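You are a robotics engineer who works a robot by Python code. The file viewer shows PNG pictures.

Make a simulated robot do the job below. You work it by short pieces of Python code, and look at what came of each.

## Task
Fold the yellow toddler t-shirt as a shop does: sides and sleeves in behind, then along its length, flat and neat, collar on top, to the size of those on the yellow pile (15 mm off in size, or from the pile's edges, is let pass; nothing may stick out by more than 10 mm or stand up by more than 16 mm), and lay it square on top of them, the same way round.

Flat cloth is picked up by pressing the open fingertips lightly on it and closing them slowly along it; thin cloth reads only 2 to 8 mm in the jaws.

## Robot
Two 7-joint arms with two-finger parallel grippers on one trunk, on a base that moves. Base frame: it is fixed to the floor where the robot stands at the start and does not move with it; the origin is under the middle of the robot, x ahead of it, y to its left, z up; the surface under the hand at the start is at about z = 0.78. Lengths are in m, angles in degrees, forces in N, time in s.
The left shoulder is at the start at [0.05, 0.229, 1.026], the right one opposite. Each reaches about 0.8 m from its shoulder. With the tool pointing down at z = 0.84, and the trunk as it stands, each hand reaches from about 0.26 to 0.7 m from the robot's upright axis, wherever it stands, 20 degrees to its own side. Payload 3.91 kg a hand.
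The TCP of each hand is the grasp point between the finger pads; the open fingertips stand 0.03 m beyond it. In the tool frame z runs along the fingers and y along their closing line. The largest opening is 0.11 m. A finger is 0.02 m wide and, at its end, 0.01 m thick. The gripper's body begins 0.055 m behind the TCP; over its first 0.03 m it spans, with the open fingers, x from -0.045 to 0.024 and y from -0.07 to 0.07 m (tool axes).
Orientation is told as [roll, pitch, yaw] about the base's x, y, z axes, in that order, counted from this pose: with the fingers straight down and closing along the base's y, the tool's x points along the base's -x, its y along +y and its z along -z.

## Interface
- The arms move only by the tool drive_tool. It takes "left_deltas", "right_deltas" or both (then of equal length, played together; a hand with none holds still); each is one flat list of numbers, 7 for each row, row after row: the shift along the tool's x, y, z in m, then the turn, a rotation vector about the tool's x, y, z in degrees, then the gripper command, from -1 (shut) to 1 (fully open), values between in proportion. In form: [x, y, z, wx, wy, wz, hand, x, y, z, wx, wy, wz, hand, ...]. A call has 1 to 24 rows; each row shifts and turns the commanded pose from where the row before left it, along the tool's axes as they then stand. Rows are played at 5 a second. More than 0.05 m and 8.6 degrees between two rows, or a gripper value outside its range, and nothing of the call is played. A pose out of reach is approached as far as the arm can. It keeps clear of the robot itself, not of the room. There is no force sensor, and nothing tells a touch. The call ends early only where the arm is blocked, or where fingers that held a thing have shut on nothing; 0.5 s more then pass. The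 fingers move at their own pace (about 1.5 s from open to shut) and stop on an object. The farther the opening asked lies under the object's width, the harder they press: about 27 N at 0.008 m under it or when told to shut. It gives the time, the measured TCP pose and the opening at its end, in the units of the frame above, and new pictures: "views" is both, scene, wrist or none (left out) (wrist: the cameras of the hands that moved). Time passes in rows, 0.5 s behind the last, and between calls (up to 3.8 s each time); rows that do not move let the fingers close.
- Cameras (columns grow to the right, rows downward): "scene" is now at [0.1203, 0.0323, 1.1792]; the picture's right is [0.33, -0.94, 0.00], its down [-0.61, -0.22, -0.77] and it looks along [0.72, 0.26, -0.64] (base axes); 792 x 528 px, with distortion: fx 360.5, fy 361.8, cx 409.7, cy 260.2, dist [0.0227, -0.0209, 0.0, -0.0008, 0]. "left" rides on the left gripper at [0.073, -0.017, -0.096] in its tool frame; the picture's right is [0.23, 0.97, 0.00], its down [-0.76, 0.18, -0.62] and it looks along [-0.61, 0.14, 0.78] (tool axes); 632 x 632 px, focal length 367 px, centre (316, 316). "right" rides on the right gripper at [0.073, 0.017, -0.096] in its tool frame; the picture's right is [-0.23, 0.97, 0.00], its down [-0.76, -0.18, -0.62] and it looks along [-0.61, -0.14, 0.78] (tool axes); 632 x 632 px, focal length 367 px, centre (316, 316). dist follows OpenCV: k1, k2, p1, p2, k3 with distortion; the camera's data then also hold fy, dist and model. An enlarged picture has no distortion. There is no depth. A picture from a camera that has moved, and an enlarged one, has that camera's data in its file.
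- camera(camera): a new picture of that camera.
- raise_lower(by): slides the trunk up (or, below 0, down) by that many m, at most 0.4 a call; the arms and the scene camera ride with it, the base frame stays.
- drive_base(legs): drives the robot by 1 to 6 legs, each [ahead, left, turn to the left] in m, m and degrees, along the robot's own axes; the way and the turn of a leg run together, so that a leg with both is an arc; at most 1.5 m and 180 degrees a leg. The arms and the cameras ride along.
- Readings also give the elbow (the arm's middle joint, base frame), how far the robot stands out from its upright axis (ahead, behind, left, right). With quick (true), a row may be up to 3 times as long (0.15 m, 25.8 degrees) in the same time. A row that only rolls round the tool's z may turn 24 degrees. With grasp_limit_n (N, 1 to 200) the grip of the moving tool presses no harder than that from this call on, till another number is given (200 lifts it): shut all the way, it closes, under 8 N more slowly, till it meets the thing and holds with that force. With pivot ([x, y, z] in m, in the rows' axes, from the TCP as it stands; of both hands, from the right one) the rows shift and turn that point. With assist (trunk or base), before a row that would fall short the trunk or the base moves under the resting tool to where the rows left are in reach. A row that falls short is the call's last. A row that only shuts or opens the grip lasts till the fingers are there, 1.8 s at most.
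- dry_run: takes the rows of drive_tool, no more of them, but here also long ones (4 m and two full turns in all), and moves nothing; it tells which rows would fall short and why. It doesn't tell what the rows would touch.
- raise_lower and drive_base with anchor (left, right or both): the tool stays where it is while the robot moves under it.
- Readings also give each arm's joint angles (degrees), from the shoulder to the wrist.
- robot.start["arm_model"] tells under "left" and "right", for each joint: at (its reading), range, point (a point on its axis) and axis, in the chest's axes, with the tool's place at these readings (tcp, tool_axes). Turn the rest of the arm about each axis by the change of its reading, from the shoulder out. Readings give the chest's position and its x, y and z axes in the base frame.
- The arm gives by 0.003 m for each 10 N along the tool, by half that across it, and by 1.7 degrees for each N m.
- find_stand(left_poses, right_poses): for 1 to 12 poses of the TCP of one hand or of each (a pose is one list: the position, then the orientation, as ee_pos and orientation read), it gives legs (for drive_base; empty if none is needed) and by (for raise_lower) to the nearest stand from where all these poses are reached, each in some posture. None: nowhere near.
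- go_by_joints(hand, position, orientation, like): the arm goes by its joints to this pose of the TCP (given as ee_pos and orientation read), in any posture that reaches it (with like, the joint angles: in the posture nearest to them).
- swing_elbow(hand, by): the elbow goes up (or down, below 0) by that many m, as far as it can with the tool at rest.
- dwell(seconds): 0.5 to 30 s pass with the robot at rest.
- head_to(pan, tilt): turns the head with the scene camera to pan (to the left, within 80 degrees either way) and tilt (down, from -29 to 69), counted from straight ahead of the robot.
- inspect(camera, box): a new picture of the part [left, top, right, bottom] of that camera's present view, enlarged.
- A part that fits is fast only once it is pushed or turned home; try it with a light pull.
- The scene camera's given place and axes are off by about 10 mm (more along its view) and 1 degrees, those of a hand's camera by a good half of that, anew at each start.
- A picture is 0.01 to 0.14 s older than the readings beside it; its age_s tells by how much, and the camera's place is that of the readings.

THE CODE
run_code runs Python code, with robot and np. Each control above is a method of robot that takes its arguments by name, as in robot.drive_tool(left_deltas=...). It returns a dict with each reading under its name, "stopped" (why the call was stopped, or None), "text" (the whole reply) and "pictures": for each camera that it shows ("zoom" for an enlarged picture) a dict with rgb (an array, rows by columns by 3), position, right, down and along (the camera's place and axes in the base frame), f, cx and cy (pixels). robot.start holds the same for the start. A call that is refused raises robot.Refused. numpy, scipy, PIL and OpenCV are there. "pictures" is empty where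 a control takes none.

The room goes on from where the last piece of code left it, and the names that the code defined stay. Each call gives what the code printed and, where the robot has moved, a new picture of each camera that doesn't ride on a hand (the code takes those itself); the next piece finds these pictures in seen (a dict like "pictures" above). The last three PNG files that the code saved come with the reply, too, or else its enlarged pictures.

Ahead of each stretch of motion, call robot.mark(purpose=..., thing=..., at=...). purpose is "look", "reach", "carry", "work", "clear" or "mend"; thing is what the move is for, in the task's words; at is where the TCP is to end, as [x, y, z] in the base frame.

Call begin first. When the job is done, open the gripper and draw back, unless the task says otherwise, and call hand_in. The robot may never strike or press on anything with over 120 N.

Request:
begin()

```text
The code runs in /workdir/runs/start0.
time: 0.0
left_ee_pos: [0.3909, 0.3503, 1.0997]
left_orientation: [0.2, 0.4, 0.1]
left_width: 0.1099
left_joint angles: [-14.1, 130.9, 33.5, 93.2, 130.9, -99.9, 24.2]
left_elbow: [0.118, 0.4561, 1.2271]
right_ee_pos: [0.4152, -0.063, 1.0489]
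right_orientation: [0.3, -0.1, 0.0]
right_width: 0.1099
right_joint angles: [123.6, 23.6, -94.5, 91.9, -58.8, 97.6, -110.7]
right_elbow: [0.294, -0.3349, 1.1868]
trunk travel left (down, up): [-0.246, 0.257]
robot x, y, heading: [-0.001, -0.0005, 0.1]
stands out: [0.46, 0.3, 0.53, 0.39]
chest position: [0.0001, 0.0001, 1.0265]
chest axes: [[1.0, 0.0, 0.0], [0.0, 1.0, 0.0], [0.0, 0.0, 1.0]]
head pan, tilt: [19.5, 40.1]
at 0 s; pictures: scene
```

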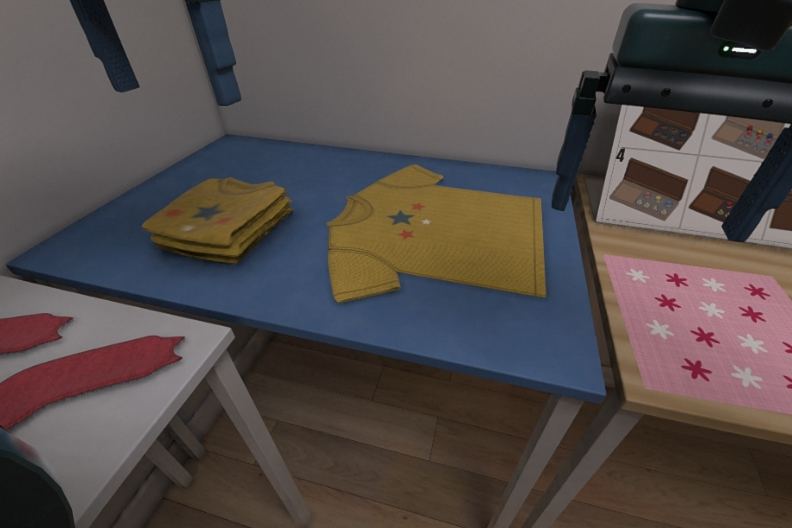

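```python
import numpy as np, cv2
from PIL import Image
s=robot.start
print(s.keys())
print(s['text'])
for k,v in s['pictures'].items():
    print(k,{a:b for a,b in v.items() if a!='rgb'})
print(s['arm_model'])
r=robot.inspect(camera='scene',box=[120,150,320,283])
Image.fromarray(r['pictures']['zoom']['rgb']).save('a.png')
print({a:b for a,b in r['pictures']['zoom'].items() if a!='rgb'})
r=robot.inspect(camera='scene',box=[300,140,570,320])
Image.fromarray(r['pictures']['zoom']['rgb']).save('b.png')
print({a:b for a,b in r['pictures']['zoom'].items() if a!='rgb'})
```

```text
dict_keys(['stopped', 'text', 'time', 'left_ee_pos', 'left_orientation', 'left_width', 'left_joint angles', 'left_elbow', 'right_ee_pos', 'right_orientation', 'right_width', 'right_joint angles', 'right_elbow', 'trunk travel left (down, up)', 'robot x, y, heading', 'stands out', 'chest position', 'chest axes', 'head pan, tilt', 'pictures', 'arm_model'])
time: 0.0
left_ee_pos: [0.3909, 0.3503, 1.0997]
left_orientation: [0.2, 0.4, 0.1]
left_width: 0.1099
left_joint angles: [-14.1, 130.9, 33.5, 93.2, 130.9, -99.9, 24.2]
left_elbow: [0.118, 0.4561, 1.2271]
right_ee_pos: [0.4152, -0.063, 1.0489]
right_orientation: [0.3, -0.1, 0.0]
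right_width: 0.1099
right_joint angles: [123.6, 23.6, -94.5, 91.9, -58.8, 97.6, -110.7]
right_elbow: [0.294, -0.3349, 1.1868]
trunk travel left (down, up): [-0.246, 0.257]
robot x, y, heading: [-0.001, -0.0005, 0.1]
stands out: [0.46, 0.3, 0.53, 0.39]
chest position: [0.0001, 0.0001, 1.0265]
chest axes: [[1.0, 0.0, 0.0], [0.0, 1.0, 0.0], [0.0, 0.0, 1.0]]
head pan, tilt: [19.5, 40.1]
scene {'position': array([0.1203, 0.0323, 1.1792]), 'right': array([ 0.3346, -0.9424,  0.    ]), 'down': array([-0.6066, -0.2154, -0.7653]), 'along': array([ 0.7212,  0.2561, -0.6437]), 'f': 360.5, 'cx': 409.7, 'cy': 260.2, 'fy': 361.8, 'dist': array([ 0.0227, -0.0209,  0.    , -0.0008,  0.    ]), 'model': 'radial', 'age_s': 0.09}
right {'position': array([ 0.3415, -0.046 ,  1.1454]), 'right': array([0.2271, 0.9738, 0.0065]), 'down': array([ 0.761 , -0.1816,  0.6228]), 'along': array([ 0.6077, -0.1365, -0.7823]), 'f': 367.1, 'cx': 316.0, 'cy': 316.0, 'age_s': 0.083}
left {'position': array([0.3191, 0.3327, 1.1959]), 'right': array([-0.229 ,  0.9734,  0.0051]), 'down': array([0.7657, 0.177 , 0.6184]), 'along': array([ 0.601 ,  0.1455, -0.7859]), 'f': 367.1, 'cx': 316.0, 'cy': 316.0, 'age_s': 0.09}
{'left': {'at': [-14.12, 130.93, 33.48, 93.21, 130.86, -99.9, 24.21], 'range': [[-66.0, 170.0], [-23.0, 147.0], [-147.0, 147.0], [2.0, 144.0], [-164.0, 164.0], [-115.0, 115.0], [-172.0, 172.0]], 'point': [[0.05, 0.1646, 0.0], [0.05, 0.229, 0.0], [0.0649, 0.2993, 0.0591], [0.1177, 0.456, 0.201], [0.2084, 0.432, 0.2297], [0.392, 0.3497, 0.2634], [0.3916, 0.3499, 0.2084]], 'axis': [[0.0, -1.0, 0.0], [0.9698, 0.0, -0.2439], [-0.1598, -0.7555, -0.6353], [0.3814, 0.5464, -0.7457], [-0.9001, 0.4032, -0.1649], [-0.4087, -0.9127, -0.0004], [0.0063, -0.0032, 1.0]], 'slides': [False, False, False, False, False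, False, False], 'tcp': [0.3908, 0.3503, 0.0734], 'tool_axes': [[-1.0, -0.0015, 0.0063], [-0.0015, 1.0, 0.0032], [-0.0063, 0.0032, -1.0]]}, 'right': {'at': [123.62, 23.57, -94.5, 91.86, -58.84, 97.61, -110.69], 'range': [[-66.0, 170.0], [-23.0, 147.0], [-147.0, 147.0], [2.0, 144.0], [-164.0, 164.0], [-115.0, 115.0], [-172.0, 172.0]], 'point': [[0.05, -0.1646, 0.0], [0.05, -0.229, 0.0], [0.121, -0.2662, 0.0472], [0.2941, -0.3347, 0.1604], [0.3433, -0.2532, 0.184], [0.4147, -0.0642, 0.2123], [0.4149, -0.0639, 0.1573]], 'axis': [[0.0, -1.0, 0.0], [0.5536, 0.0, -0.8328], [0.7633, -0.3999, 0.5074], [-0.5258, 0.0719, 0.8476], [0.3504, 0.9262, 0.1388], [-0.9353, 0.3538, 0.0003], [0.002, 0.0061, -1.0]], 'slides': [False, False, False, False, False, False, False], 'tcp': [0.4151, -0.0631, 0.0223], 'tool_axes': [[-1.0, 0.0005, -0.002], [0.0005, 1.0, 0.0061], [0.002, 0.0061, -1.0]]}}
{'position': array([0.1203, 0.0323, 1.1792]), 'right': array([ 0.3346, -0.9424,  0.    ]), 'down': array([-0.6066, -0.2154, -0.7653]), 'along': array([ 0.7212,  0.2561, -0.6437]), 'f': 1429.0, 'cx': 1143.0, 'cy': 433.6, 'age_s': 0.09}
{'position': array([0.1203, 0.0323, 1.1792]), 'right': array([ 0.3346, -0.9424,  0.    ]), 'down': array([-0.6066, -0.2154, -0.7653]), 'along': array([ 0.7212,  0.2561, -0.6437]), 'f': 1054.2, 'cx': 322.0, 'cy': 349.4, 'age_s': 0.09}
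at 0 s; pictures: a.png, b.png
```

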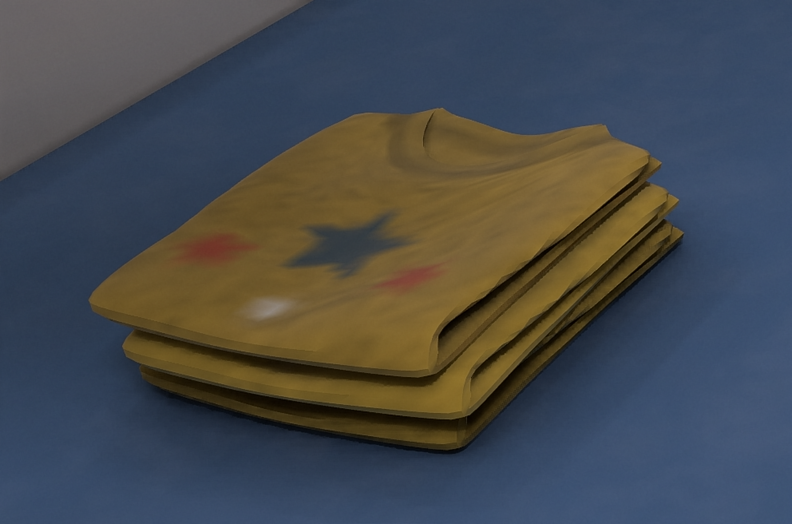

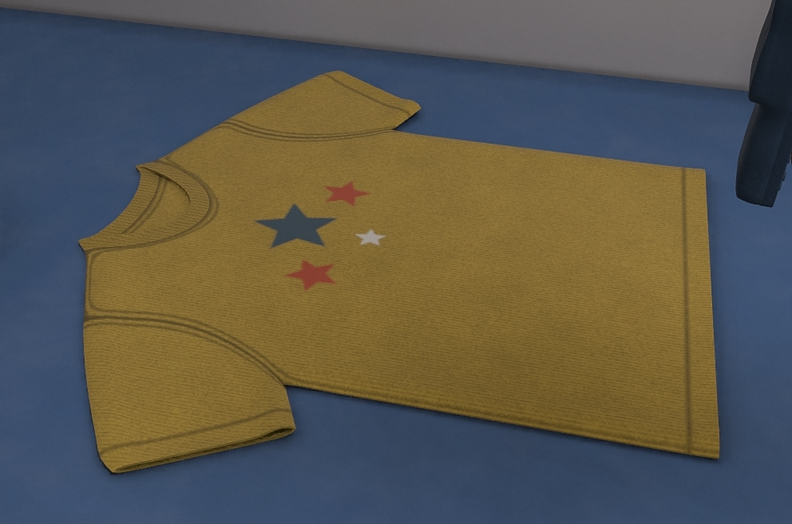

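```python
P0={}
for c in ['left','right','scene']:
    r=robot.camera(camera=c)
    P0[c]=r['pictures'][c]
    Image.fromarray(P0[c]['rgb']).save(c+'0.png')
```

```text
at 0 s; pictures: left0.png, right0.png, scene0.png
```

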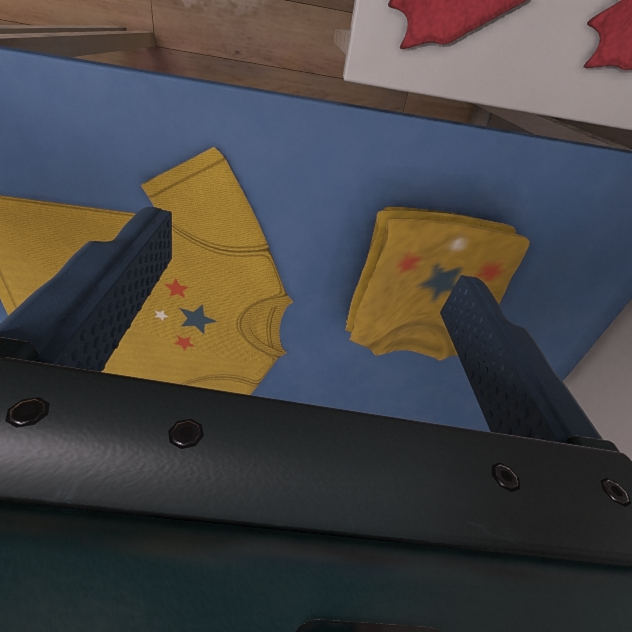

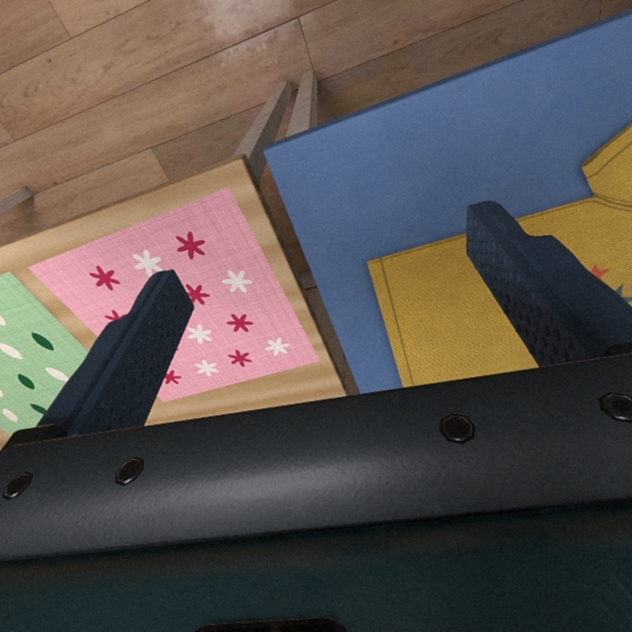

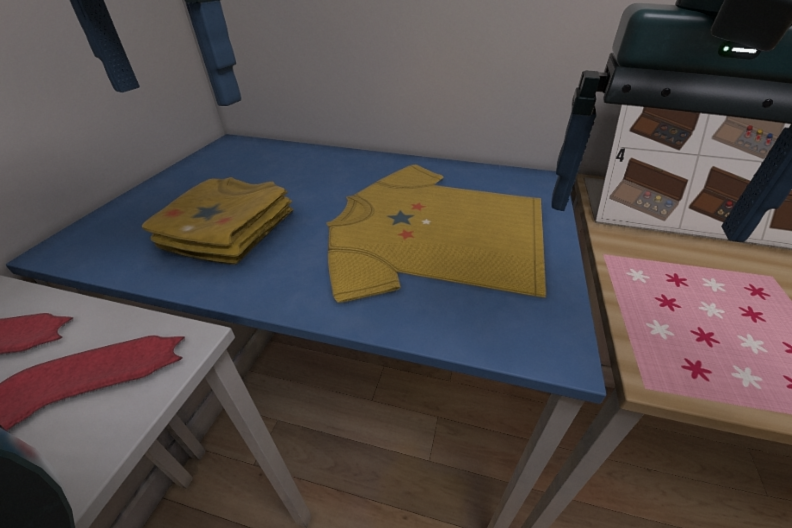

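```python
def proj(p,X):
    X=np.asarray(X,float); d=X-p['position']
    x=d@p['right']; y=d@p['down']; z=d@p['along']
    x=x/z;y=y/z
    if 'dist' in p and p['dist'] is not None:
        k1,k2,p1,p2,k3=p['dist']; r2=x*x+y*y
        f=1+k1*r2+k2*r2**2+k3*r2**3
        x,y=x*f+2*p1*x*y+p2*(r2+2*x*x), y*f+p1*(r2+2*y*y)+2*p2*x*y
    return np.stack([p['f']*x+p['cx'],p.get('fy',p['f'])*y+p['cy']],-1)
def ray(p,u,v):
    if 'dist' in p and p['dist'] is not None:
        K=np.array([[p['f'],0,p['cx']],[0,p.get('fy',p['f']),p['cy']],[0,0,1]])
        x,y=cv2.undistortPoints(np.array([[[u,v]]],float),K,np.array(p['dist'],float))[0,0]
    else:
        x=(u-p['cx'])/p['f'];y=(v-p['cy'])/p['f']
    d=x*p['right']+y*p['down']+p['along']
    return d/np.linalg.norm(d)
def onz(p,u,v,z):
    d=ray(p,u,v); return p['position']+d*(z-p['position'][2])/d[2]
def tri(*obs):
    A=np.zeros((3,3));b=np.zeros(3)
    for p,u,v in obs:
        d=ray(p,u,v);M=np.eye(3)-np.outer(d,d);A+=M;b+=M@p['position']
    X=np.linalg.solve(A,b)
    e=[np.linalg.norm(np.cross(X-p['position'],ray(p,u,v))) for p,u,v in obs]
    return X.round(4),np.round(e,4)
def ortho(p,z,xr=(0.3,0.95),yr=(-0.15,0.8),s=1000,grid=True,gain=1.4):
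    xs=np.arange(xr[1],xr[0],-1/s);ys=np.arange(yr[1],yr[0],-1/s)
    Y,X=np.meshgrid(ys,xs)
    W=np.stack([X,Y,np.full_like(X,z)],-1)
    uv=proj(p,W).astype(np.float32)
    im=cv2.remap(p['rgb'],uv[...,0],uv[...,1],cv2.INTER_CUBIC)
    im[((W-p['position'])@p['along'])<0.01]=0
    im=np.clip(im*gain,0,255).astype(np.uint8)
    if grid:
        ov=im.copy()
        for x in np.arange(np.ceil(xr[0]/0.05)*0.05,xr[1],0.05):
            r=int(round((xr[1]-x)*s));cv2.line(ov,(0,r),(im.shape[1],r),(255,255,255),1);cv2.putText(im,'%.2f'%x,(2,r-2),0,0.4,(255,255,255),1);cv2.putText(ov,'%.2f'%x,(2,r-2),0,0.4,(255,255,255),1)
        for y in np.arange(np.ceil(yr[0]/0.05)*0.05,yr[1],0.05):
            c=int(round((yr[1]-y)*s));cv2.line(ov,(c,0),(c,im.shape[0]),(255,255,255),1);cv2.putText(im,'%.2f'%y,(c+2,12),0,0.4,(255,255,255),1);cv2.putText(ov,'%.2f'%y,(c+2,12),0,0.4,(255,255,255),1)
        im=cv2.addWeighted(im,0.75,ov,0.25,0)
    return im
def save(im,n): Image.fromarray(im).save(n)
S,L,R=P0['scene'],P0['left'],P0['right']
print('bluestar',tri((S,400.5,218),(L,198,319.5)))
print('red near',tri((S,406,234),(L,176.5,288),(R,597,272)))
print('white',tri((S,426,221.5),(L,162,315.5)))
print('red far',tri((S,418,206.5),(L,184,342.5)))
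print('sleeve tip',tri((S,337,302),(L,217,147)))
print('sleeve tip2',tri((S,400,287),(L,141,185),(R,582,166)))
print('hem',tri((S,546,297),(R,368,262)))
print('table corner',tri((S,605,393),(R,264,151)))
print('pile star',tri((S,207.5,212),(L,441,281)))
print('pile white',tri((S,187,228.5),(L,458,243.5)))
print('pile red r',tri((S,224,220.5),(L,409,263)))
print('pile red l',tri((S,174,213),(L,490,271)))
save(ortho(S,0.78),'a.png');save(ortho(L,0.78),'b.png');save(ortho(R,0.78),'c.png')
```

```text
bluestar (array([0.6729, 0.247 , 0.7891]), array([0.0009, 0.0009]))
red near (array([0.6271, 0.2175, 0.7892]), array([0.002 , 0.0014, 0.0025]))
white (array([0.6785, 0.1969, 0.7881]), array([0.0003, 0.0003]))
red far (array([0.7226, 0.228 , 0.7896]), array([0.0003, 0.0003]))
sleeve tip (array([0.4361, 0.2579, 0.7858]), array([0.0019, 0.0019]))
sleeve tip2 (array([0.4985, 0.1791, 0.7853]), array([0.0036, 0.0023, 0.0039]))
hem (array([ 0.5683, -0.0353,  0.7689]), array([0.0016, 0.0016]))
table corner (array([ 0.4246, -0.1152,  0.7663]), array([0.0005, 0.0005]))
pile star (array([0.5   , 0.5243, 0.8487]), array([0.0048, 0.0048]))
pile white (array([0.4545, 0.524 , 0.8449]), array([0.0052, 0.0052]))
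pile red r (array([0.4869, 0.4798, 0.8495]), array([0.0039, 0.0039]))
pile red l (array([0.4752, 0.5698, 0.8511]), array([0.0044, 0.0044]))
at 0 s; pictures: a.png, b.png, c.png
```

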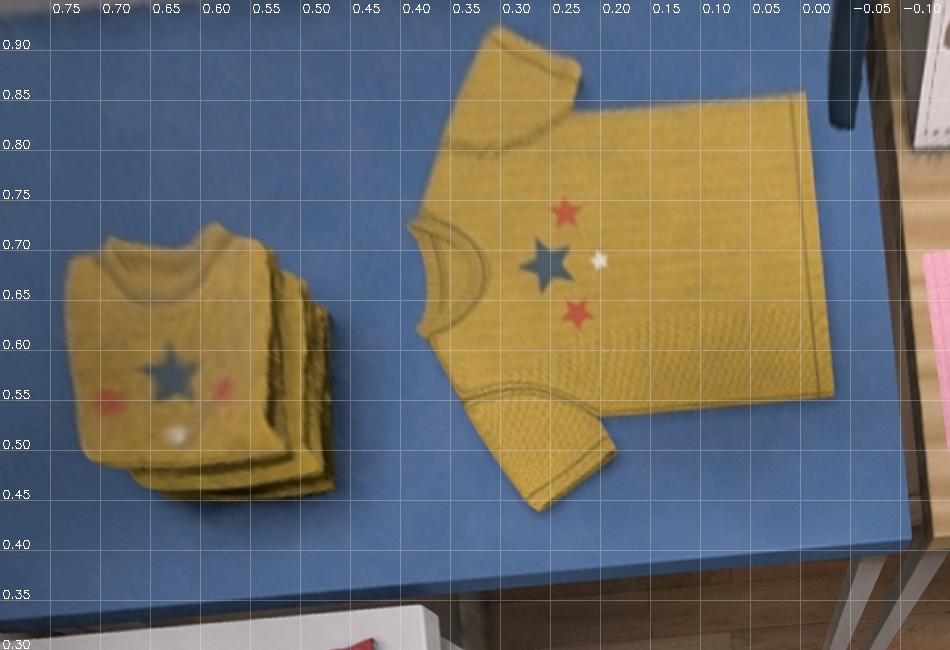

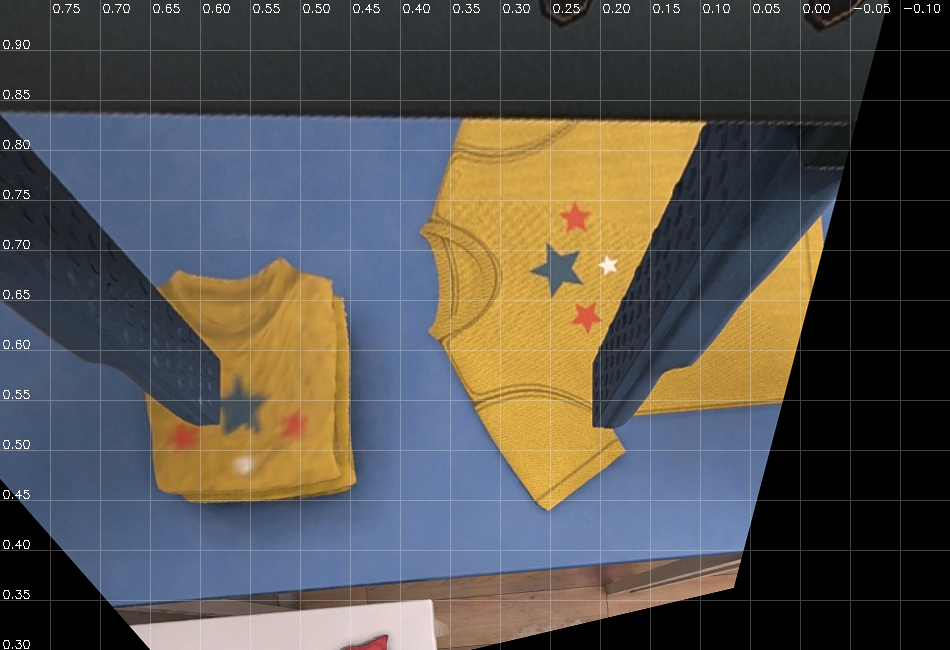

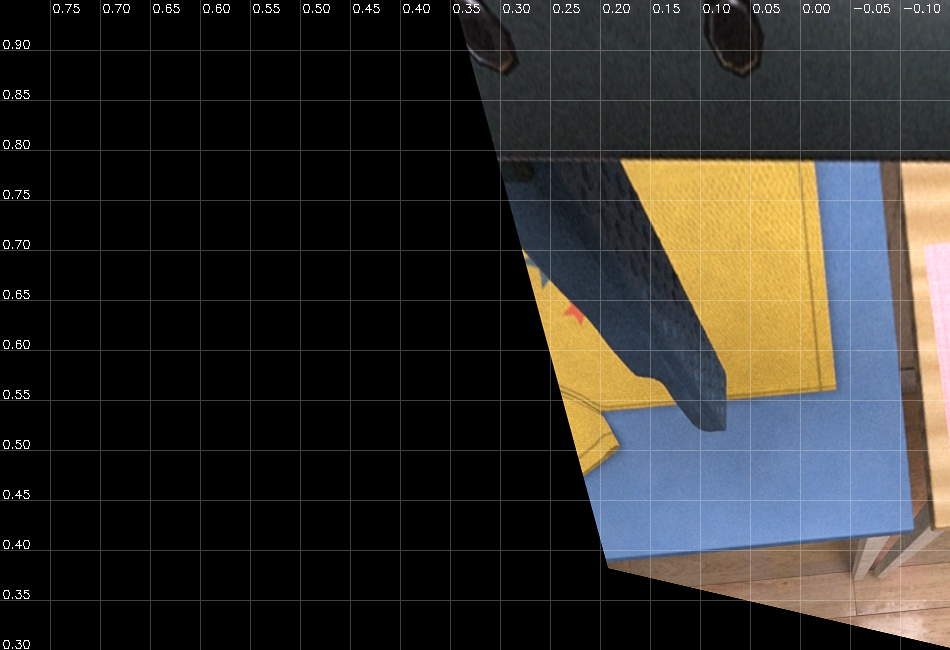

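```python
import time,datetime
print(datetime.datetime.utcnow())
Z={}
def zoom(cam,box,name=None,gain=1.5):
    r=robot.inspect(camera=cam,box=box);p=r['pictures']['zoom']
    if name: save(np.clip(p['rgb']*float(gain),0,255).astype(np.uint8),name)
    return p
Z['pileL']=zoom('left',[330,180,550,400],'a.png')
Z['sleeve']=zoom('scene',[315,225,435,310],'b.png')
Z['pileS']=zoom('scene',[200,170,310,270],'c.png',2)
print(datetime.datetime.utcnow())
```

```text
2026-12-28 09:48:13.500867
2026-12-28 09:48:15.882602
at 0 s; pictures: a.png, b.png, c.png
```

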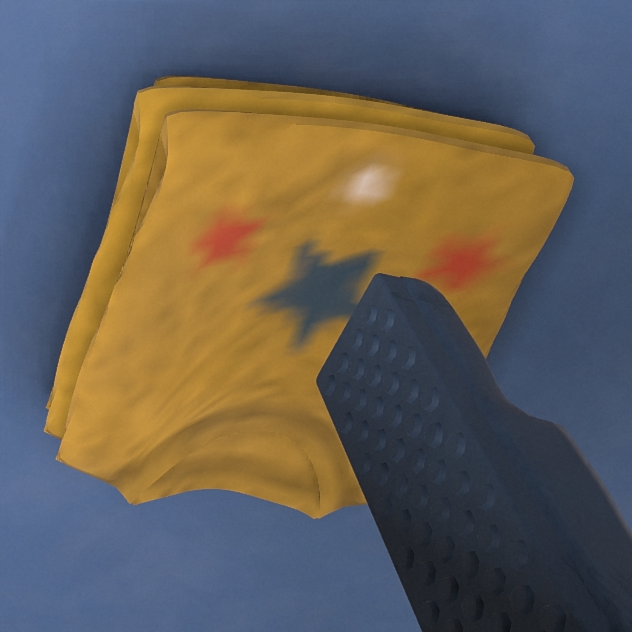

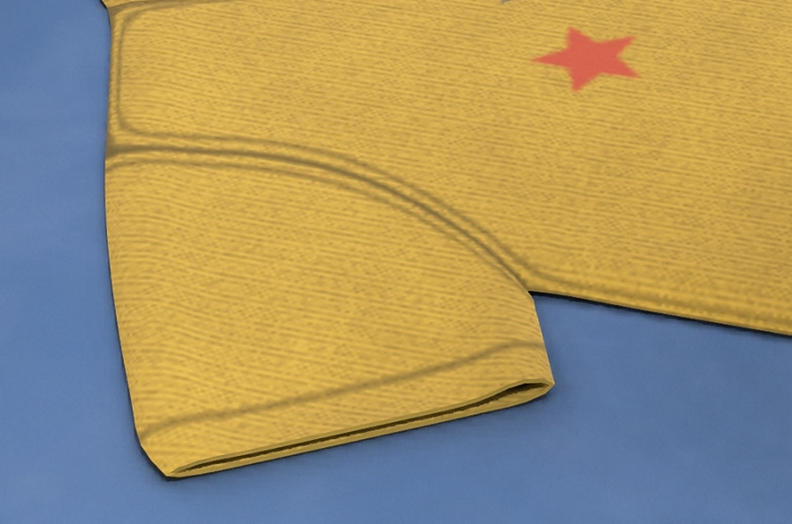

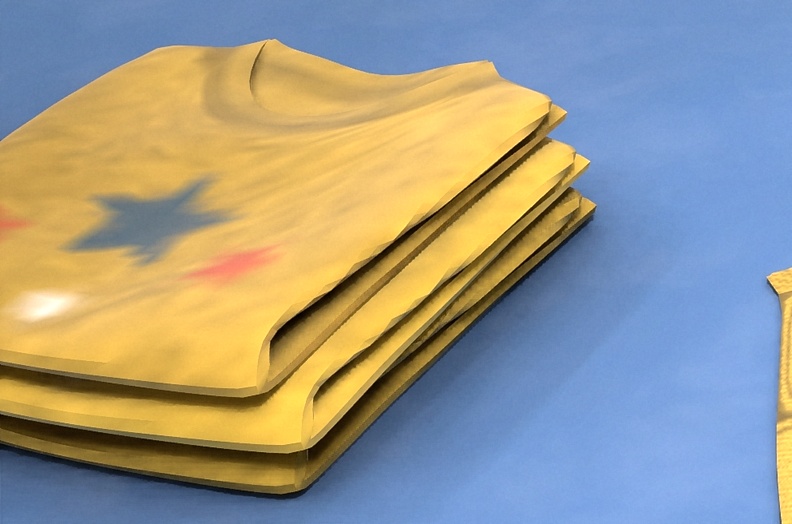

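```python
robot.mark(purpose='look',thing='floor room in front of the table')
r=robot.head_to(pan=35,tilt=62)
S1=r['pictures']['scene']
print(r['text'])
save(np.clip(S1['rgb']*2.0,0,255).astype(np.uint8),'a.png')
```

```text
time: 1.3
left_ee_pos: [0.3909, 0.3503, 1.0997]
left_orientation: [0.2, 0.4, 0.1]
left_width: 0.1099
left_joint angles: [-14.1, 130.9, 33.5, 93.2, 130.9, -99.9, 24.2]
left_elbow: [0.118, 0.4561, 1.2271]
right_ee_pos: [0.4152, -0.063, 1.0489]
right_orientation: [0.4, -0.1, 0.0]
right_width: 0.1099
right_joint angles: [123.6, 23.6, -94.5, 91.9, -58.8, 97.6, -110.7]
right_elbow: [0.294, -0.3349, 1.1868]
trunk travel left (down, up): [-0.246, 0.257]
robot x, y, heading: [-0.001, -0.0005, 0.1]
stands out: [0.46, 0.3, 0.53, 0.39]
chest position: [0.0001, 0.0001, 1.0265]
chest axes: [[1.0, 0.0, 0.0], [0.0, 1.0, 0.0], [0.0, 0.0, 1.0]]
head pan, tilt: [35.0, 62.0]
at 1 s; pictures: scene, a.png
```

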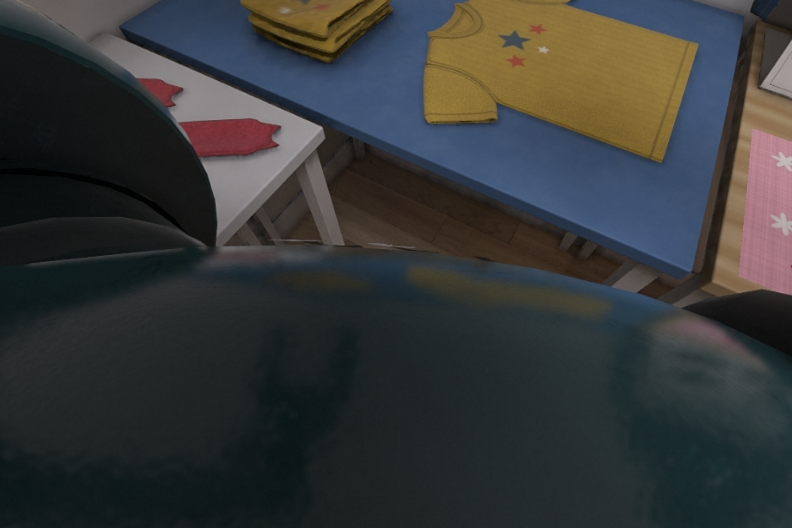

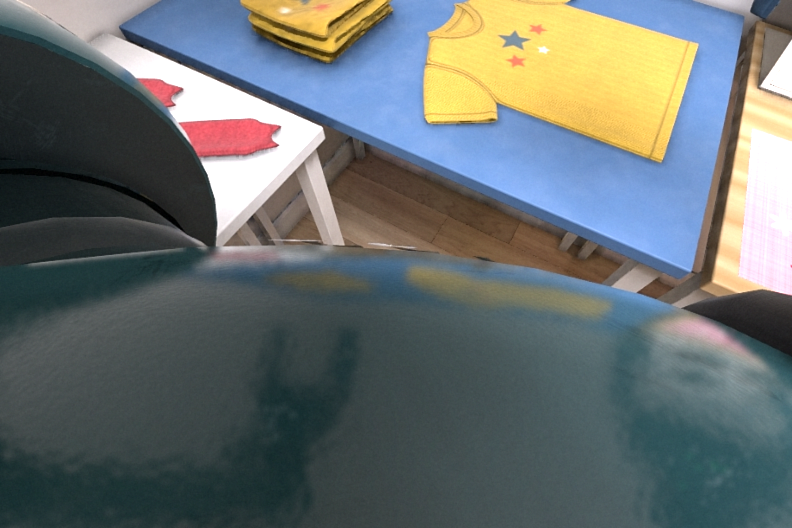

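```python
from scipy.spatial.transform import Rotation as Ro
from scipy.optimize import least_squares
def crop(p,u,v,h=12,k=12):
    M=np.array([[k,0,(h-u)*k],[0,k,(h-v)*k]],float)
    im=cv2.warpAffine(p['rgb'],M,(2*h*k,2*h*k),flags=cv2.INTER_CUBIC)
    im=np.clip(im*1.6,0,255).astype(np.uint8)
    cv2.drawMarker(im,(h*k,h*k),(255,0,255),cv2.MARKER_CROSS,14,1)
    return im
def sheet(items,n=6,h=10,k=8):
    ims=[]
    for nm,p,u,v in items:
        im=crop(p,u,v,h,k);cv2.putText(im,nm,(2,12),0,0.4,(255,255,255),1);ims.append(im)
    while len(ims)%n: ims.append(np.zeros_like(ims[0]))
    return np.vstack([np.hstack(ims[i:i+n]) for i in range(0,len(ims),n)])
F={
'blue':{'S':(400.5,218),'L':(198,319.5),'S1':(514,40)},
'redn':{'S':(406,234),'L':(176.5,288),'S1':(516,62)},
'white':{'S':(426,221.5),'L':(162,315.5),'S1':(543,49.5)},
'redf':{'S':(418,206.5),'L':(184,342.5),'S1':(537,29)},
'sl1':{'S':(340,302),'L':(215,147),'S1':(428,124)},
'sl2':{'S':(400,287),'L':(141,185),'R':(582,166),'S1':(497,120)},
'hemn':{'S':(546,297),'R':(368,262),'S1':(662,162)},
'hemf':{'S':(541,198),'S1':(698,42)},
'coln':{'S':(327,223),'L':(293,301),'S1':(427,33)},
'colf':{'S':(347,197),'L':(286,354),'S1':(456,4)},
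'tc':{'S':(605,395),'R':(264,151),'S1':(692,271)},
'wt':{'S':(231,328),'L':(344,78),'S1':(322,127)},
}
C={'S':S,'L':L,'R':R,'S1':S1}
save(sheet([(n+' '+c,C[c],*uv) for n,d in F.items() for c,uv in d.items()]),'a.png')
```

```text
at 1 s; pictures: a.png
```

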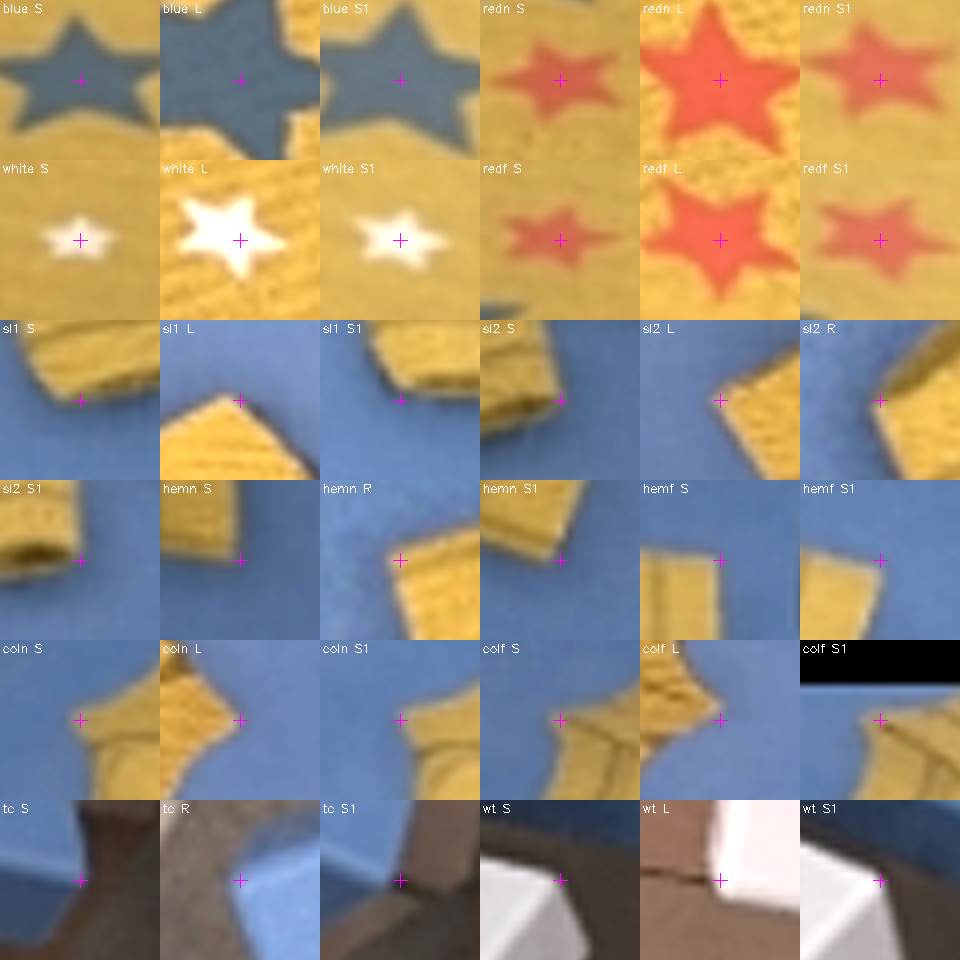

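```python
def blob(p,u,v,h=14):
    u0,v0=int(round(u)),int(round(v))
    a=cv2.GaussianBlur(p['rgb'].astype(np.float32),(0,0),0.5)[max(v0-h,0):v0+h+1,max(u0-h,0):u0+h+1]
    cy,cx=v0-max(v0-h,0),u0-max(u0-h,0)
    c=a[cy,cx]; bg=np.median(np.concatenate([a[0],a[-1],a[:,0],a[:,-1]]),0)
    t=((a-bg)@(c-bg))/np.sum((c-bg)**2)
    res=np.linalg.norm(a-bg-t[...,None]*(c-bg),axis=-1)
    m=((t>0.5)&(res<0.5*np.linalg.norm(c-bg))).astype(np.uint8)
    n,lab=cv2.connectedComponents(m); ys,xs=np.nonzero(lab==lab[cy,cx])
    return (xs.mean()+max(u0-h,0),ys.mean()+max(v0-h,0))
for n in ['blue','redn','white','redf']:
    for c in F[n]: F[n][c]=blob(C[c],*F[n][c],h=22 if n=='blue' else 15)
F['sl1']={'S':(337.8,301.8),'L':(213.6,146.5),'S1':(428.6,122.7)}
F['sl2']={'S':(400,287),'L':(140.5,185),'R':(581.2,166.7),'S1':(497,119.3)}
F['hemn']={'S':(545.4,296.7),'R':(366.6,261.2),'S1':(661,162)}
F['hemf']={'S':(540.7,198),'S1':(698.2,43)}
F['coln']={'S':(326,222.5),'L':(293,301),'S1':(427,32.3)}
F['colf']={'S':(346.2,196.8),'L':(286,352.2),'S1':(453.7,3.7)}
F['tc']={'S':(605.5,394),'R':(263,151),'S1':(690.8,271)}
F['wt']={'S':(230.3,327.3),'L':(344,79.5),'S1':(321.7,126.5)}
fl={'f1':{'S':(696,370),'R':(190,245)},'f2':{'S':(746,377),'R':(147,262)},'f3':{'S':(660,329),'R':(237,282)},'f4':{'S':(668,302),'R':(239,323)},'f5':{'S':(637,275),'R':(277,347)},'f6':{'S':(676,280),'R':(239,357)},'f7':{'S':(714,285),'R':(206,368)},'f8':{'S':(710,310),'R':(199,334)}}
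for n in fl:
    F[n]={c:blob(C[c],*fl[n][c],h=18) for c in fl[n]}
pl={'pb':{'S':(207.5,212)},'pw':{'S':(187,228.5),'L':(458,243.5)},'prr':{'S':(224,220.5),'L':(409,263)},'prl':{'S':(174,213),'L':(490,271)}}
for n in ['pw','prr','prl']:
    F[n]={c:blob(C[c],*pl[n][c],h=12 if c=='S' else 16) for c in pl[n]}
F['sock1']={'S':(185,338),'L':(400,48),'S1':(280,126)}
save(sheet([(n+' '+c,C[c],*uv) for n,d in F.items() for c,uv in d.items() if n[0] in 'fp' or n=='sock1']),'a.png')
def corr(p,d):
    A=np.stack([p['right'],p['down'],p['along']],1)
    U,_,Vt=np.linalg.svd(A);A=U@Vt
    q=dict(p);q['position']=p['position']+A@d[:3]
    B=A@Ro.from_rotvec(d[3:]).as_matrix()
    q['right'],q['down'],q['along']=B.T
    return q
camid={'S':0,'S1':0,'L':1,'R':2}
onT={'blue':.004,'redn':.004,'white':.004,'redf':.004,'sl1':.002,'sl2':.002,'hemn':.002,'hemf':.002,'coln':.003,'colf':.003,'tc':-0.001}
names=[n for n in F if n!='sock1']
def resid(x):
    D=x[:18].reshape(3,6);h=x[18];hp=x[19];X=x[20:].reshape(-1,3);r=[]
    CC={c:corr(C[c],D[camid[c]]) for c in C}
    for i,n in enumerate(names):
        for c,uv in F[n].items(): r+=list((proj(CC[c],X[i])-uv)/0.6)
        if n in onT: r.append((X[i,2]-h-onT[n])/0.001)
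        if n[0]=='f': r.append((X[i,2]-hp)/0.0005)
    r+=list(D[0,:3]/[.005,.005,.008])+list(D[0,3:]/np.radians(0.6))
    for k in (1,2): r+=list(D[k,:3]/.004)+list(D[k,3:]/np.radians(0.4))
    r.append((h-0.78)/0.01)
    return np.array(r)
X0=[tri(*[(C[c],*uv) for c,uv in F[n].items()])[0] if n!='hemf' else onz(S,*F[n]['S'],0.78) for n in names]
sol=least_squares(resid,np.r_[np.zeros(18),0.78,0.78,np.ravel(X0)],loss='soft_l1',x_scale=0.01)
x=sol.x;D=x[:18].reshape(3,6)
np.set_printoptions(precision=4,suppress=True,linewidth=150)
print(D[:,:3],np.degrees(D[:,3:]),x[18:20],np.sqrt(np.mean(sol.fun**2)))
cov=np.linalg.inv(sol.jac.T@sol.jac);print('sd h',np.sqrt(cov[18,18]))
for n,X in zip(names,x[20:].reshape(-1,3)):print(n,X)
```

```text
[[ 0.0042  0.0005  0.0112]
 [-0.      0.0021 -0.0013]
 [ 0.0023 -0.0018  0.0001]] [[ 0.3352  0.2442 -0.281 ]
 [-0.2115  0.0004 -0.3881]
 [-0.1712 -0.2637 -0.0977]] [0.7826 0.7817] 0.32653203255995344
sd h 0.004153630009931277
blue [0.6814 0.2435 0.7866]
redn [0.6344 0.215  0.7867]
white [0.6867 0.1934 0.7865]
redf [0.7331 0.2265 0.7866]
sl1 [0.4428 0.2517 0.7847]
sl2 [0.5016 0.176  0.7866]
hemn [ 0.5578 -0.0354  0.7847]
hemf [ 0.859  -0.0077  0.7847]
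coln [0.6197 0.3722 0.7851]
colf [0.7189 0.3811 0.7854]
tc [ 0.4209 -0.112   0.7813]
wt [0.3533 0.369  0.7818]
f1 [ 0.4951 -0.2206  0.7817]
f2 [ 0.5039 -0.2778  0.7817]
f3 [ 0.5509 -0.1878  0.7817]
f4 [ 0.6113 -0.2071  0.7817]
f5 [ 0.6627 -0.1727  0.7817]
f6 [ 0.6719 -0.2298  0.7817]
f7 [ 0.6796 -0.2829  0.7817]
f8 [ 0.6174 -0.2658  0.7817]
pw [0.4654 0.5271 0.836 ]
prr [0.4972 0.4824 0.841 ]
prl [0.4865 0.5758 0.8416]
at 1 s; pictures: a.png
```

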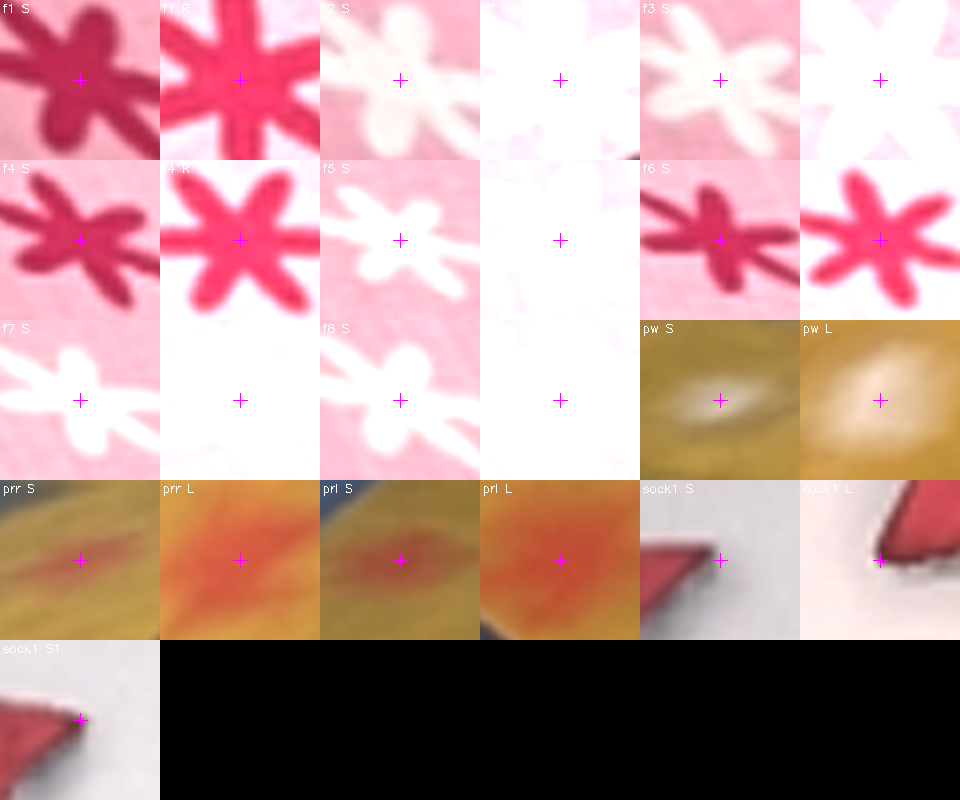

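```python
DS,DL,DR=D
def cS(p):return corr(p,DS)
def cL(p):return corr(p,DL)
def cR(p):return corr(p,DR)
za={k:S[k] for k in ['position','right','down','along']};za.update(f=1429.0,cx=1143.0,cy=433.6)
za=cS(za);zl=cL(Z['pileL'])
for n,a,b in [('near left',(89,301),(573,178)),('near right',(437,368),(171,114)),('far right',(648,154),(57,458)),('collar r',(604,125),(133,503)),('collar l',(442,108),(317,517)),('2nd near right',(468,410),(140,90)),('2nd near left',(123,350),(533,140)),('3rd near right',(465,446),(160,77))]:
    print(n,tri((za,*a),(zl,*b)))
print('far left',onz(za,355,114,0.838))
save(ortho(cS(S),0.786,xr=(0.4,0.95),yr=(-0.1,0.45),s=1600),'a.png')
save(np.hstack([ortho(cS(S),0.837,xr=(0.4,0.7),yr=(0.4,0.68),s=2000),ortho(cL(L),0.837,xr=(0.4,0.7),yr=(0.4,0.68),s=2000)]),'b.png')
print([onz(cS(S),*uv,0.782) for uv in [(226,135),(7,266),(555,171)]])
```

```text
near left (array([0.4462, 0.6042, 0.8328]), array([0.0001, 0.0001]))
near right (array([0.4623, 0.4469, 0.826 ]), array([0.0022, 0.0022]))
far right (array([0.6233, 0.4526, 0.8393]), array([0.0009, 0.0009]))
collar r (array([0.6494, 0.4986, 0.8327]), array([0.0001, 0.0001]))
collar l (array([0.6404, 0.5912, 0.8297]), array([0.0004, 0.0004]))
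2nd near right (array([0.4623, 0.4379, 0.8074]), array([0.0016, 0.0016]))
2nd near left (array([0.4425, 0.5941, 0.8126]), array([0.0003, 0.0003]))
3rd near right (array([0.4644, 0.4503, 0.7829]), array([0.002, 0.002]))
far left [0.6085 0.6135 0.838 ]
[array([0.9162, 0.8611, 0.782 ]), array([0.3318, 0.8024, 0.782 ]), array([ 1.0069, -0.0313,  0.782 ])]
at 1 s; pictures: a.png, b.png
```

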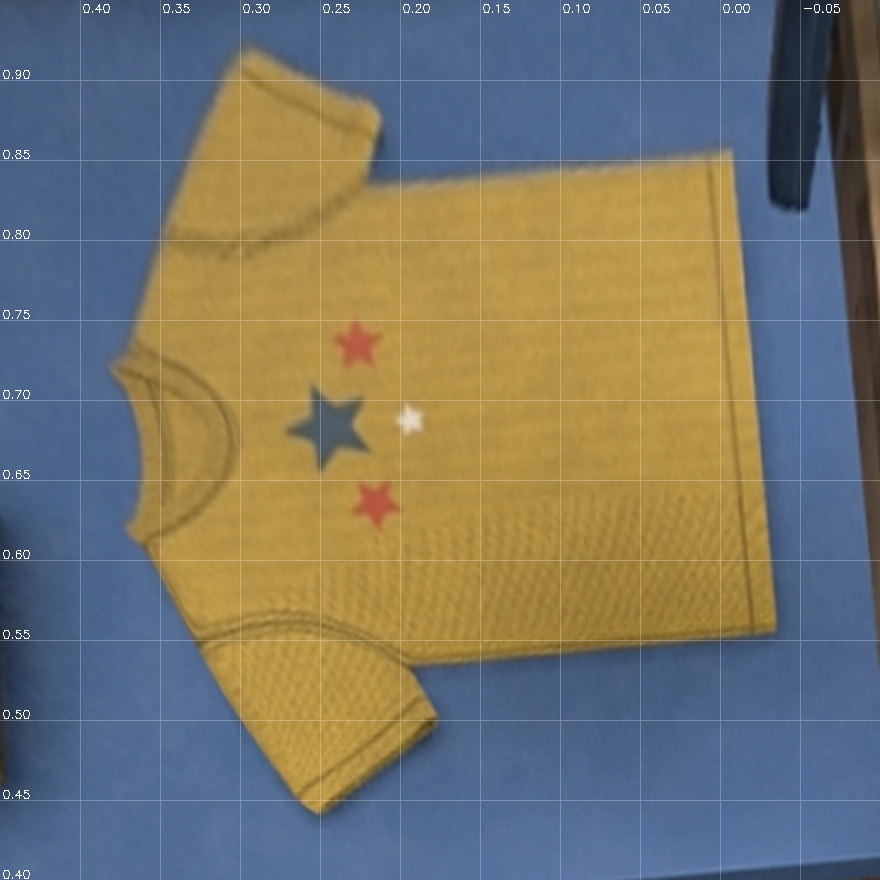

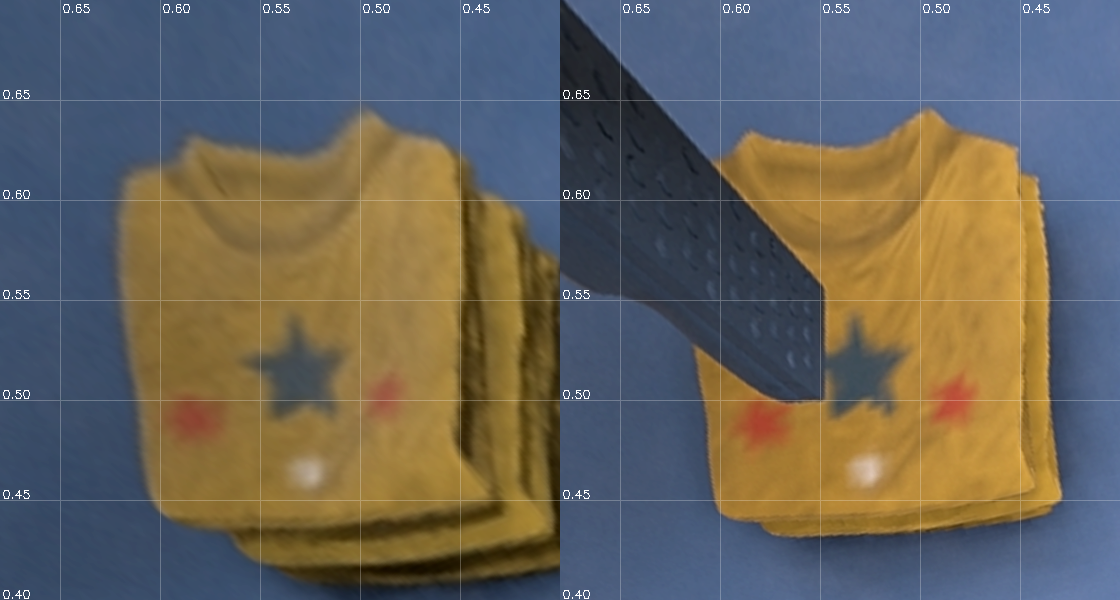

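```python
R0=np.diag([-1.,1,-1])
def RM(o): return Ro.from_euler('xyz',o,degrees=True).as_matrix()@R0
def EU(Rm): return Ro.from_matrix(Rm@R0).as_euler('xyz',degrees=True)
AM=robot.start['arm_model']
def fk(h,q):
    m=AM[h];Rr=np.eye(3);t=np.zeros(3);pts=[]
    for i in range(7):
        a=np.array(m['axis'][i]);a/=np.linalg.norm(a);p=np.array(m['point'][i])
        pts.append(Rr@p+t)
        Ri=Ro.from_rotvec(a*np.radians(q[i]-m['at'][i])).as_matrix()
        t=Rr@(p-Ri@p)+t;Rr=Rr@Ri
    return Rr@np.array(m['tcp'])+t,Rr@np.array(m['tool_axes']).T,np.array(pts)
def ik(h,pos,Rm,q0,base=(0,0,0),cz=1.0265,w=0.0002):
    B=Ro.from_euler('z',base[2],degrees=True).as_matrix();o=np.array([base[0],base[1],cz])
    p=B.T@(np.array(pos)-o);Rt=B.T@Rm
    rg=np.array(AM[h]['range'],float);lo,hi=rg[:,0]+2,rg[:,1]-2
    q0=np.clip(q0,lo+.01,hi-.01)
    def f(q):
        a,b,_=fk(h,q);return np.r_[(a-p),0.2*Ro.from_matrix(b@Rt.T).as_rotvec(),w*np.radians(q-q0)]
    s=least_squares(f,q0,bounds=(lo,hi))
    return s.x,np.linalg.norm(s.fun[:6]),(fk(h,s.x)[2]@B.T+o)
TH=5.4
e1=np.array([np.cos(np.radians(TH)),np.sin(np.radians(TH)),0]);e2=np.array([-e1[1],e1[0],0]);ez=np.array([0,0,1.])
TO=np.array([0.4209,-0.112,0.782])   # table's front right corner
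def T(a,b,h=0): return TO+a*e1+b*e2+h*ez
def Ti(p): d=np.array(p)-TO; return np.array([d@e1,d@e2,d[2]])
for n,X in zip(names,x[20:].reshape(-1,3)):
    if n[0]!='f':print(n,Ti(X))
for n,X in [('pile nl',[0.4462,0.6042,0.8328]),('nr',[0.461,0.447,0.826]),('fr',[0.6233,0.4526,0.8393]),('cr',[0.6494,0.4986,0.8327]),('cl',[0.6404,0.5912,0.8297]),('fl',[0.610,0.615,0.838]),('robot',[0,0,0])]: print(n,Ti(X))
# legs
print('blue leg',tri((cS(S),553,396),(cR(R),313,128)))
save(np.clip(np.hstack([cv2.resize(S['rgb'][340:528,470:680],None,fx=3,fy=3),cv2.resize(R['rgb'][40:228,190:360],None,fx=3,fy=3)])*2.5,0,255).astype(np.uint8),'a.png')
save(np.clip(cv2.resize(L['rgb'][0:160,0:632],None,fx=2,fy=2)*2.0,0,255).astype(np.uint8),'b.png')
```

```text
blue [0.2928 0.3294 0.0046]
redn [0.2433 0.3054 0.0047]
white [0.2933 0.2791 0.0045]
redf [0.3427 0.3077 0.0046]
sl1 [0.056  0.36   0.0027]
sl2 [0.1075 0.2792 0.0046]
hemn [0.1435 0.0634 0.0027]
hemf [0.446  0.0626 0.0027]
coln [0.2435 0.4634 0.0031]
colf [0.343  0.4628 0.0034]
tc [-0.     -0.     -0.0007]
wt [-0.0221  0.4852 -0.0002]
pw [0.1044 0.6321 0.054 ]
prr [0.1319 0.5845 0.059 ]
prl [0.13   0.6785 0.0596]
pile nl [0.0926 0.7106 0.0508]
nr [0.0925 0.5527 0.044 ]
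fr [0.2546 0.543  0.0573]
cr [0.2849 0.5864 0.0507]
cl [0.2847 0.6794 0.0477]
fl [0.2567 0.706  0.056 ]
robot [-0.4085  0.1511 -0.782 ]
blue leg (array([ 0.4198, -0.0627,  0.7478]), array([0.0015, 0.0015]))
at 1 s; pictures: a.png, b.png
```

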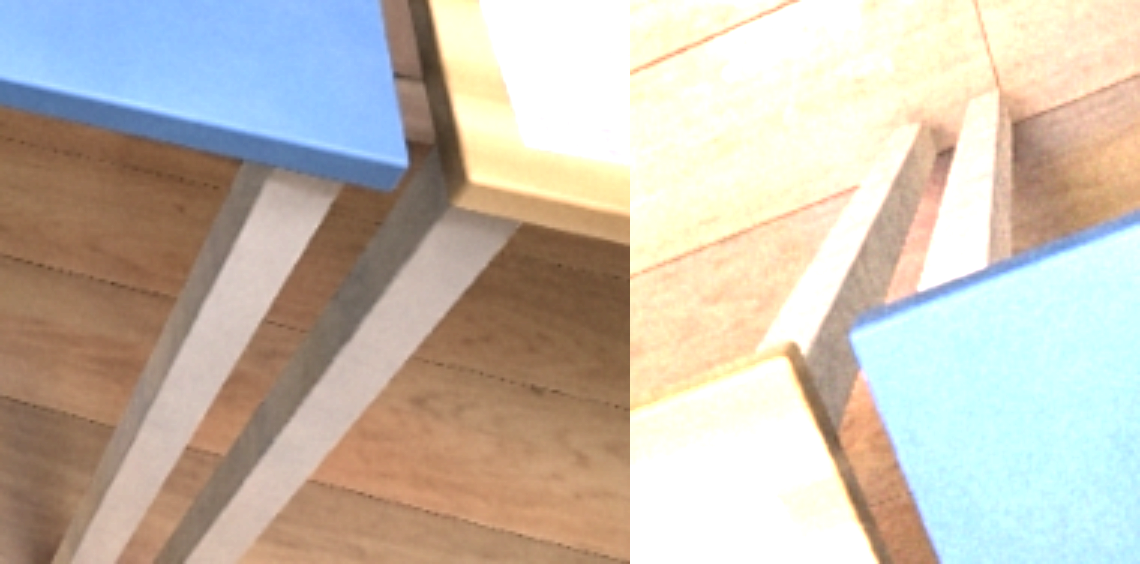

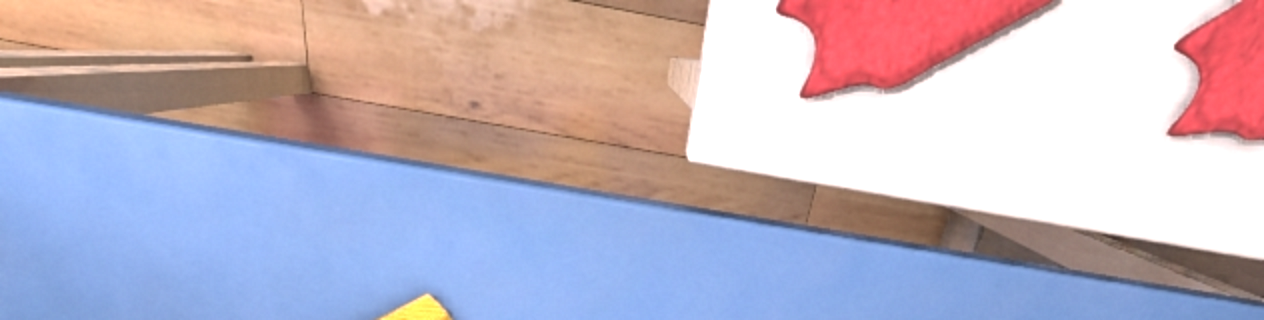

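```python
from scipy.spatial.transform import Slerp
from scipy.interpolate import CubicSpline, PchipInterpolator
print('legs',onz(cR(R),311.7,70.7,0),onz(cR(R),287,81,0),onz(cL(L),153,31,0),onz(cL(L),335,29,0))
LAST=[r]
CMD={h:(np.array(r[h+'_ee_pos']),RM(r[h+'_orientation'])) for h in('left','right')}
W={'left':0.11,'right':0.11}
def gcmd(w): return float(np.clip(2*w/0.11-1,-1,1))
def rows(h,path):
    p,Rm=CMD[h];out=[]
    for q,Q,w in path:
        out+=list(Rm.T@(np.array(q)-p))+list(np.degrees(Ro.from_matrix(Rm.T@Q).as_rotvec()))+[gcmd(w)]
        p,Rm=np.array(q),Q
    return [float(v) for v in out]
def ease(n,k=0.3):
    t=np.linspace(0,1,1001);v=np.minimum(1,np.minimum(t,1-t)/k);s=np.cumsum(v);s=(s-s[0])/(s[-1]-s[0])
    return np.interp(np.arange(1,n+1)/n,t,s)
def path(h,wps,n,ts=None,k=0.3,start=None):
    # wps: list of (pos,R or None,width or None)
    p,Rm=CMD[h];w=W[h]
    if start is not None: p,Rm,w=start
    Ps=[np.array(p)];Rs=[Rm];Ws=[w]
    for a in wps:
        Ps.append(np.array(a[0],float));Rs.append(a[1] if len(a)>1 and a[1] is not None else Rs[-1]);Ws.append(a[2] if len(a)>2 and a[2] is not None else Ws[-1])
    Ps=np.array(Ps)
    if ts is None:
        d=np.linalg.norm(np.diff(Ps,axis=0),axis=1)+1e-4;ts=np.r_[0,np.cumsum(d)]/d.sum()
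    else: ts=np.r_[0,ts]
    s=np.clip(ease(n,k),0,1);ts[-1]=1
    pp=PchipInterpolator(ts,Ps)(s);rr=Slerp(ts,Ro.from_matrix(np.array(Rs)))(s).as_matrix();ww=np.interp(s,ts,Ws)
    return list(zip(pp,rr,ww))
def show(r):
    for h in('left','right'):
        p=np.array(r[h+'_ee_pos'])
        print(h,p,'tab',Ti(p),r[h+'_orientation'],'w',r[h+'_width'],'err mm',np.round((p-CMD[h][0])*1000,1),r[h+'_joint angles'],'elb',r[h+'_elbow'])
    print('t',r['time'],'stopped',r['stopped'],'base',r['robot x, y, heading'],'chest',r['chest position'],r['stands out'])
def sync(r,hs=('left','right')):
    for h in hs: CMD[h]=(np.array(r[h+'_ee_pos']),RM(r[h+'_orientation']))
    LAST[0]=r
def play(left=None,right=None,quiet=False,**kw):
    a={}
    if left is not None:a['left_deltas']=rows('left',left)
    if right is not None:a['right_deltas']=rows('right',right)
    t0=time.time();r=robot.drive_tool(**a,**kw)
    for h,pa in(('left',left),('right',right)):
        if pa is not None: CMD[h]=(np.array(pa[-1][0]),pa[-1][1]);W[h]=pa[-1][2]
    LAST[0]=r
    if not quiet: show(r);print('wall',round(time.time()-t0,1))
    if r['stopped']: print('STOPPED',r['text'])
    return r
def dry(left=None,right=None):
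    a={}
    if left is not None:a['left_deltas']=rows('left',left)
    if right is not None:a['right_deltas']=rows('right',right)
    r=robot.dry_run(**a);print(r['text']);return r
def pic(c):
    p=robot.camera(camera=c)['pictures'][c]
    return {'scene':cS,'left':cL,'right':cR}[c](p)
def br(im,g=1.5): return np.clip(im*float(g),0,255).astype(np.uint8)
pl=path('left',[([0.42,0.29,1.03],RM([0,0,TH-90]),0.05)],15)
dry(left=pl)
q,e,pts=ik('right',[0.43,-0.10,1.02],RM([0,0,TH+90]),np.array([123.6,23.6,-94.5,91.9,121.2,-97.6,-26]));print(q,e,pts[3])
```

```text
legs [ 0.435  -0.0749  0.    ] [ 0.4422 -0.1437  0.    ] [ 0.43   -0.0717  0.    ] [0.3162 0.3833 0.    ]
every row is in reach
[121.0122  29.3137 -96.8941  95.1177 117.5909 -96.1356 -29.7414] 3.610229955488359e-08 [ 0.2912 -0.3635  1.1687]
at 1 s; pictures: scene
```

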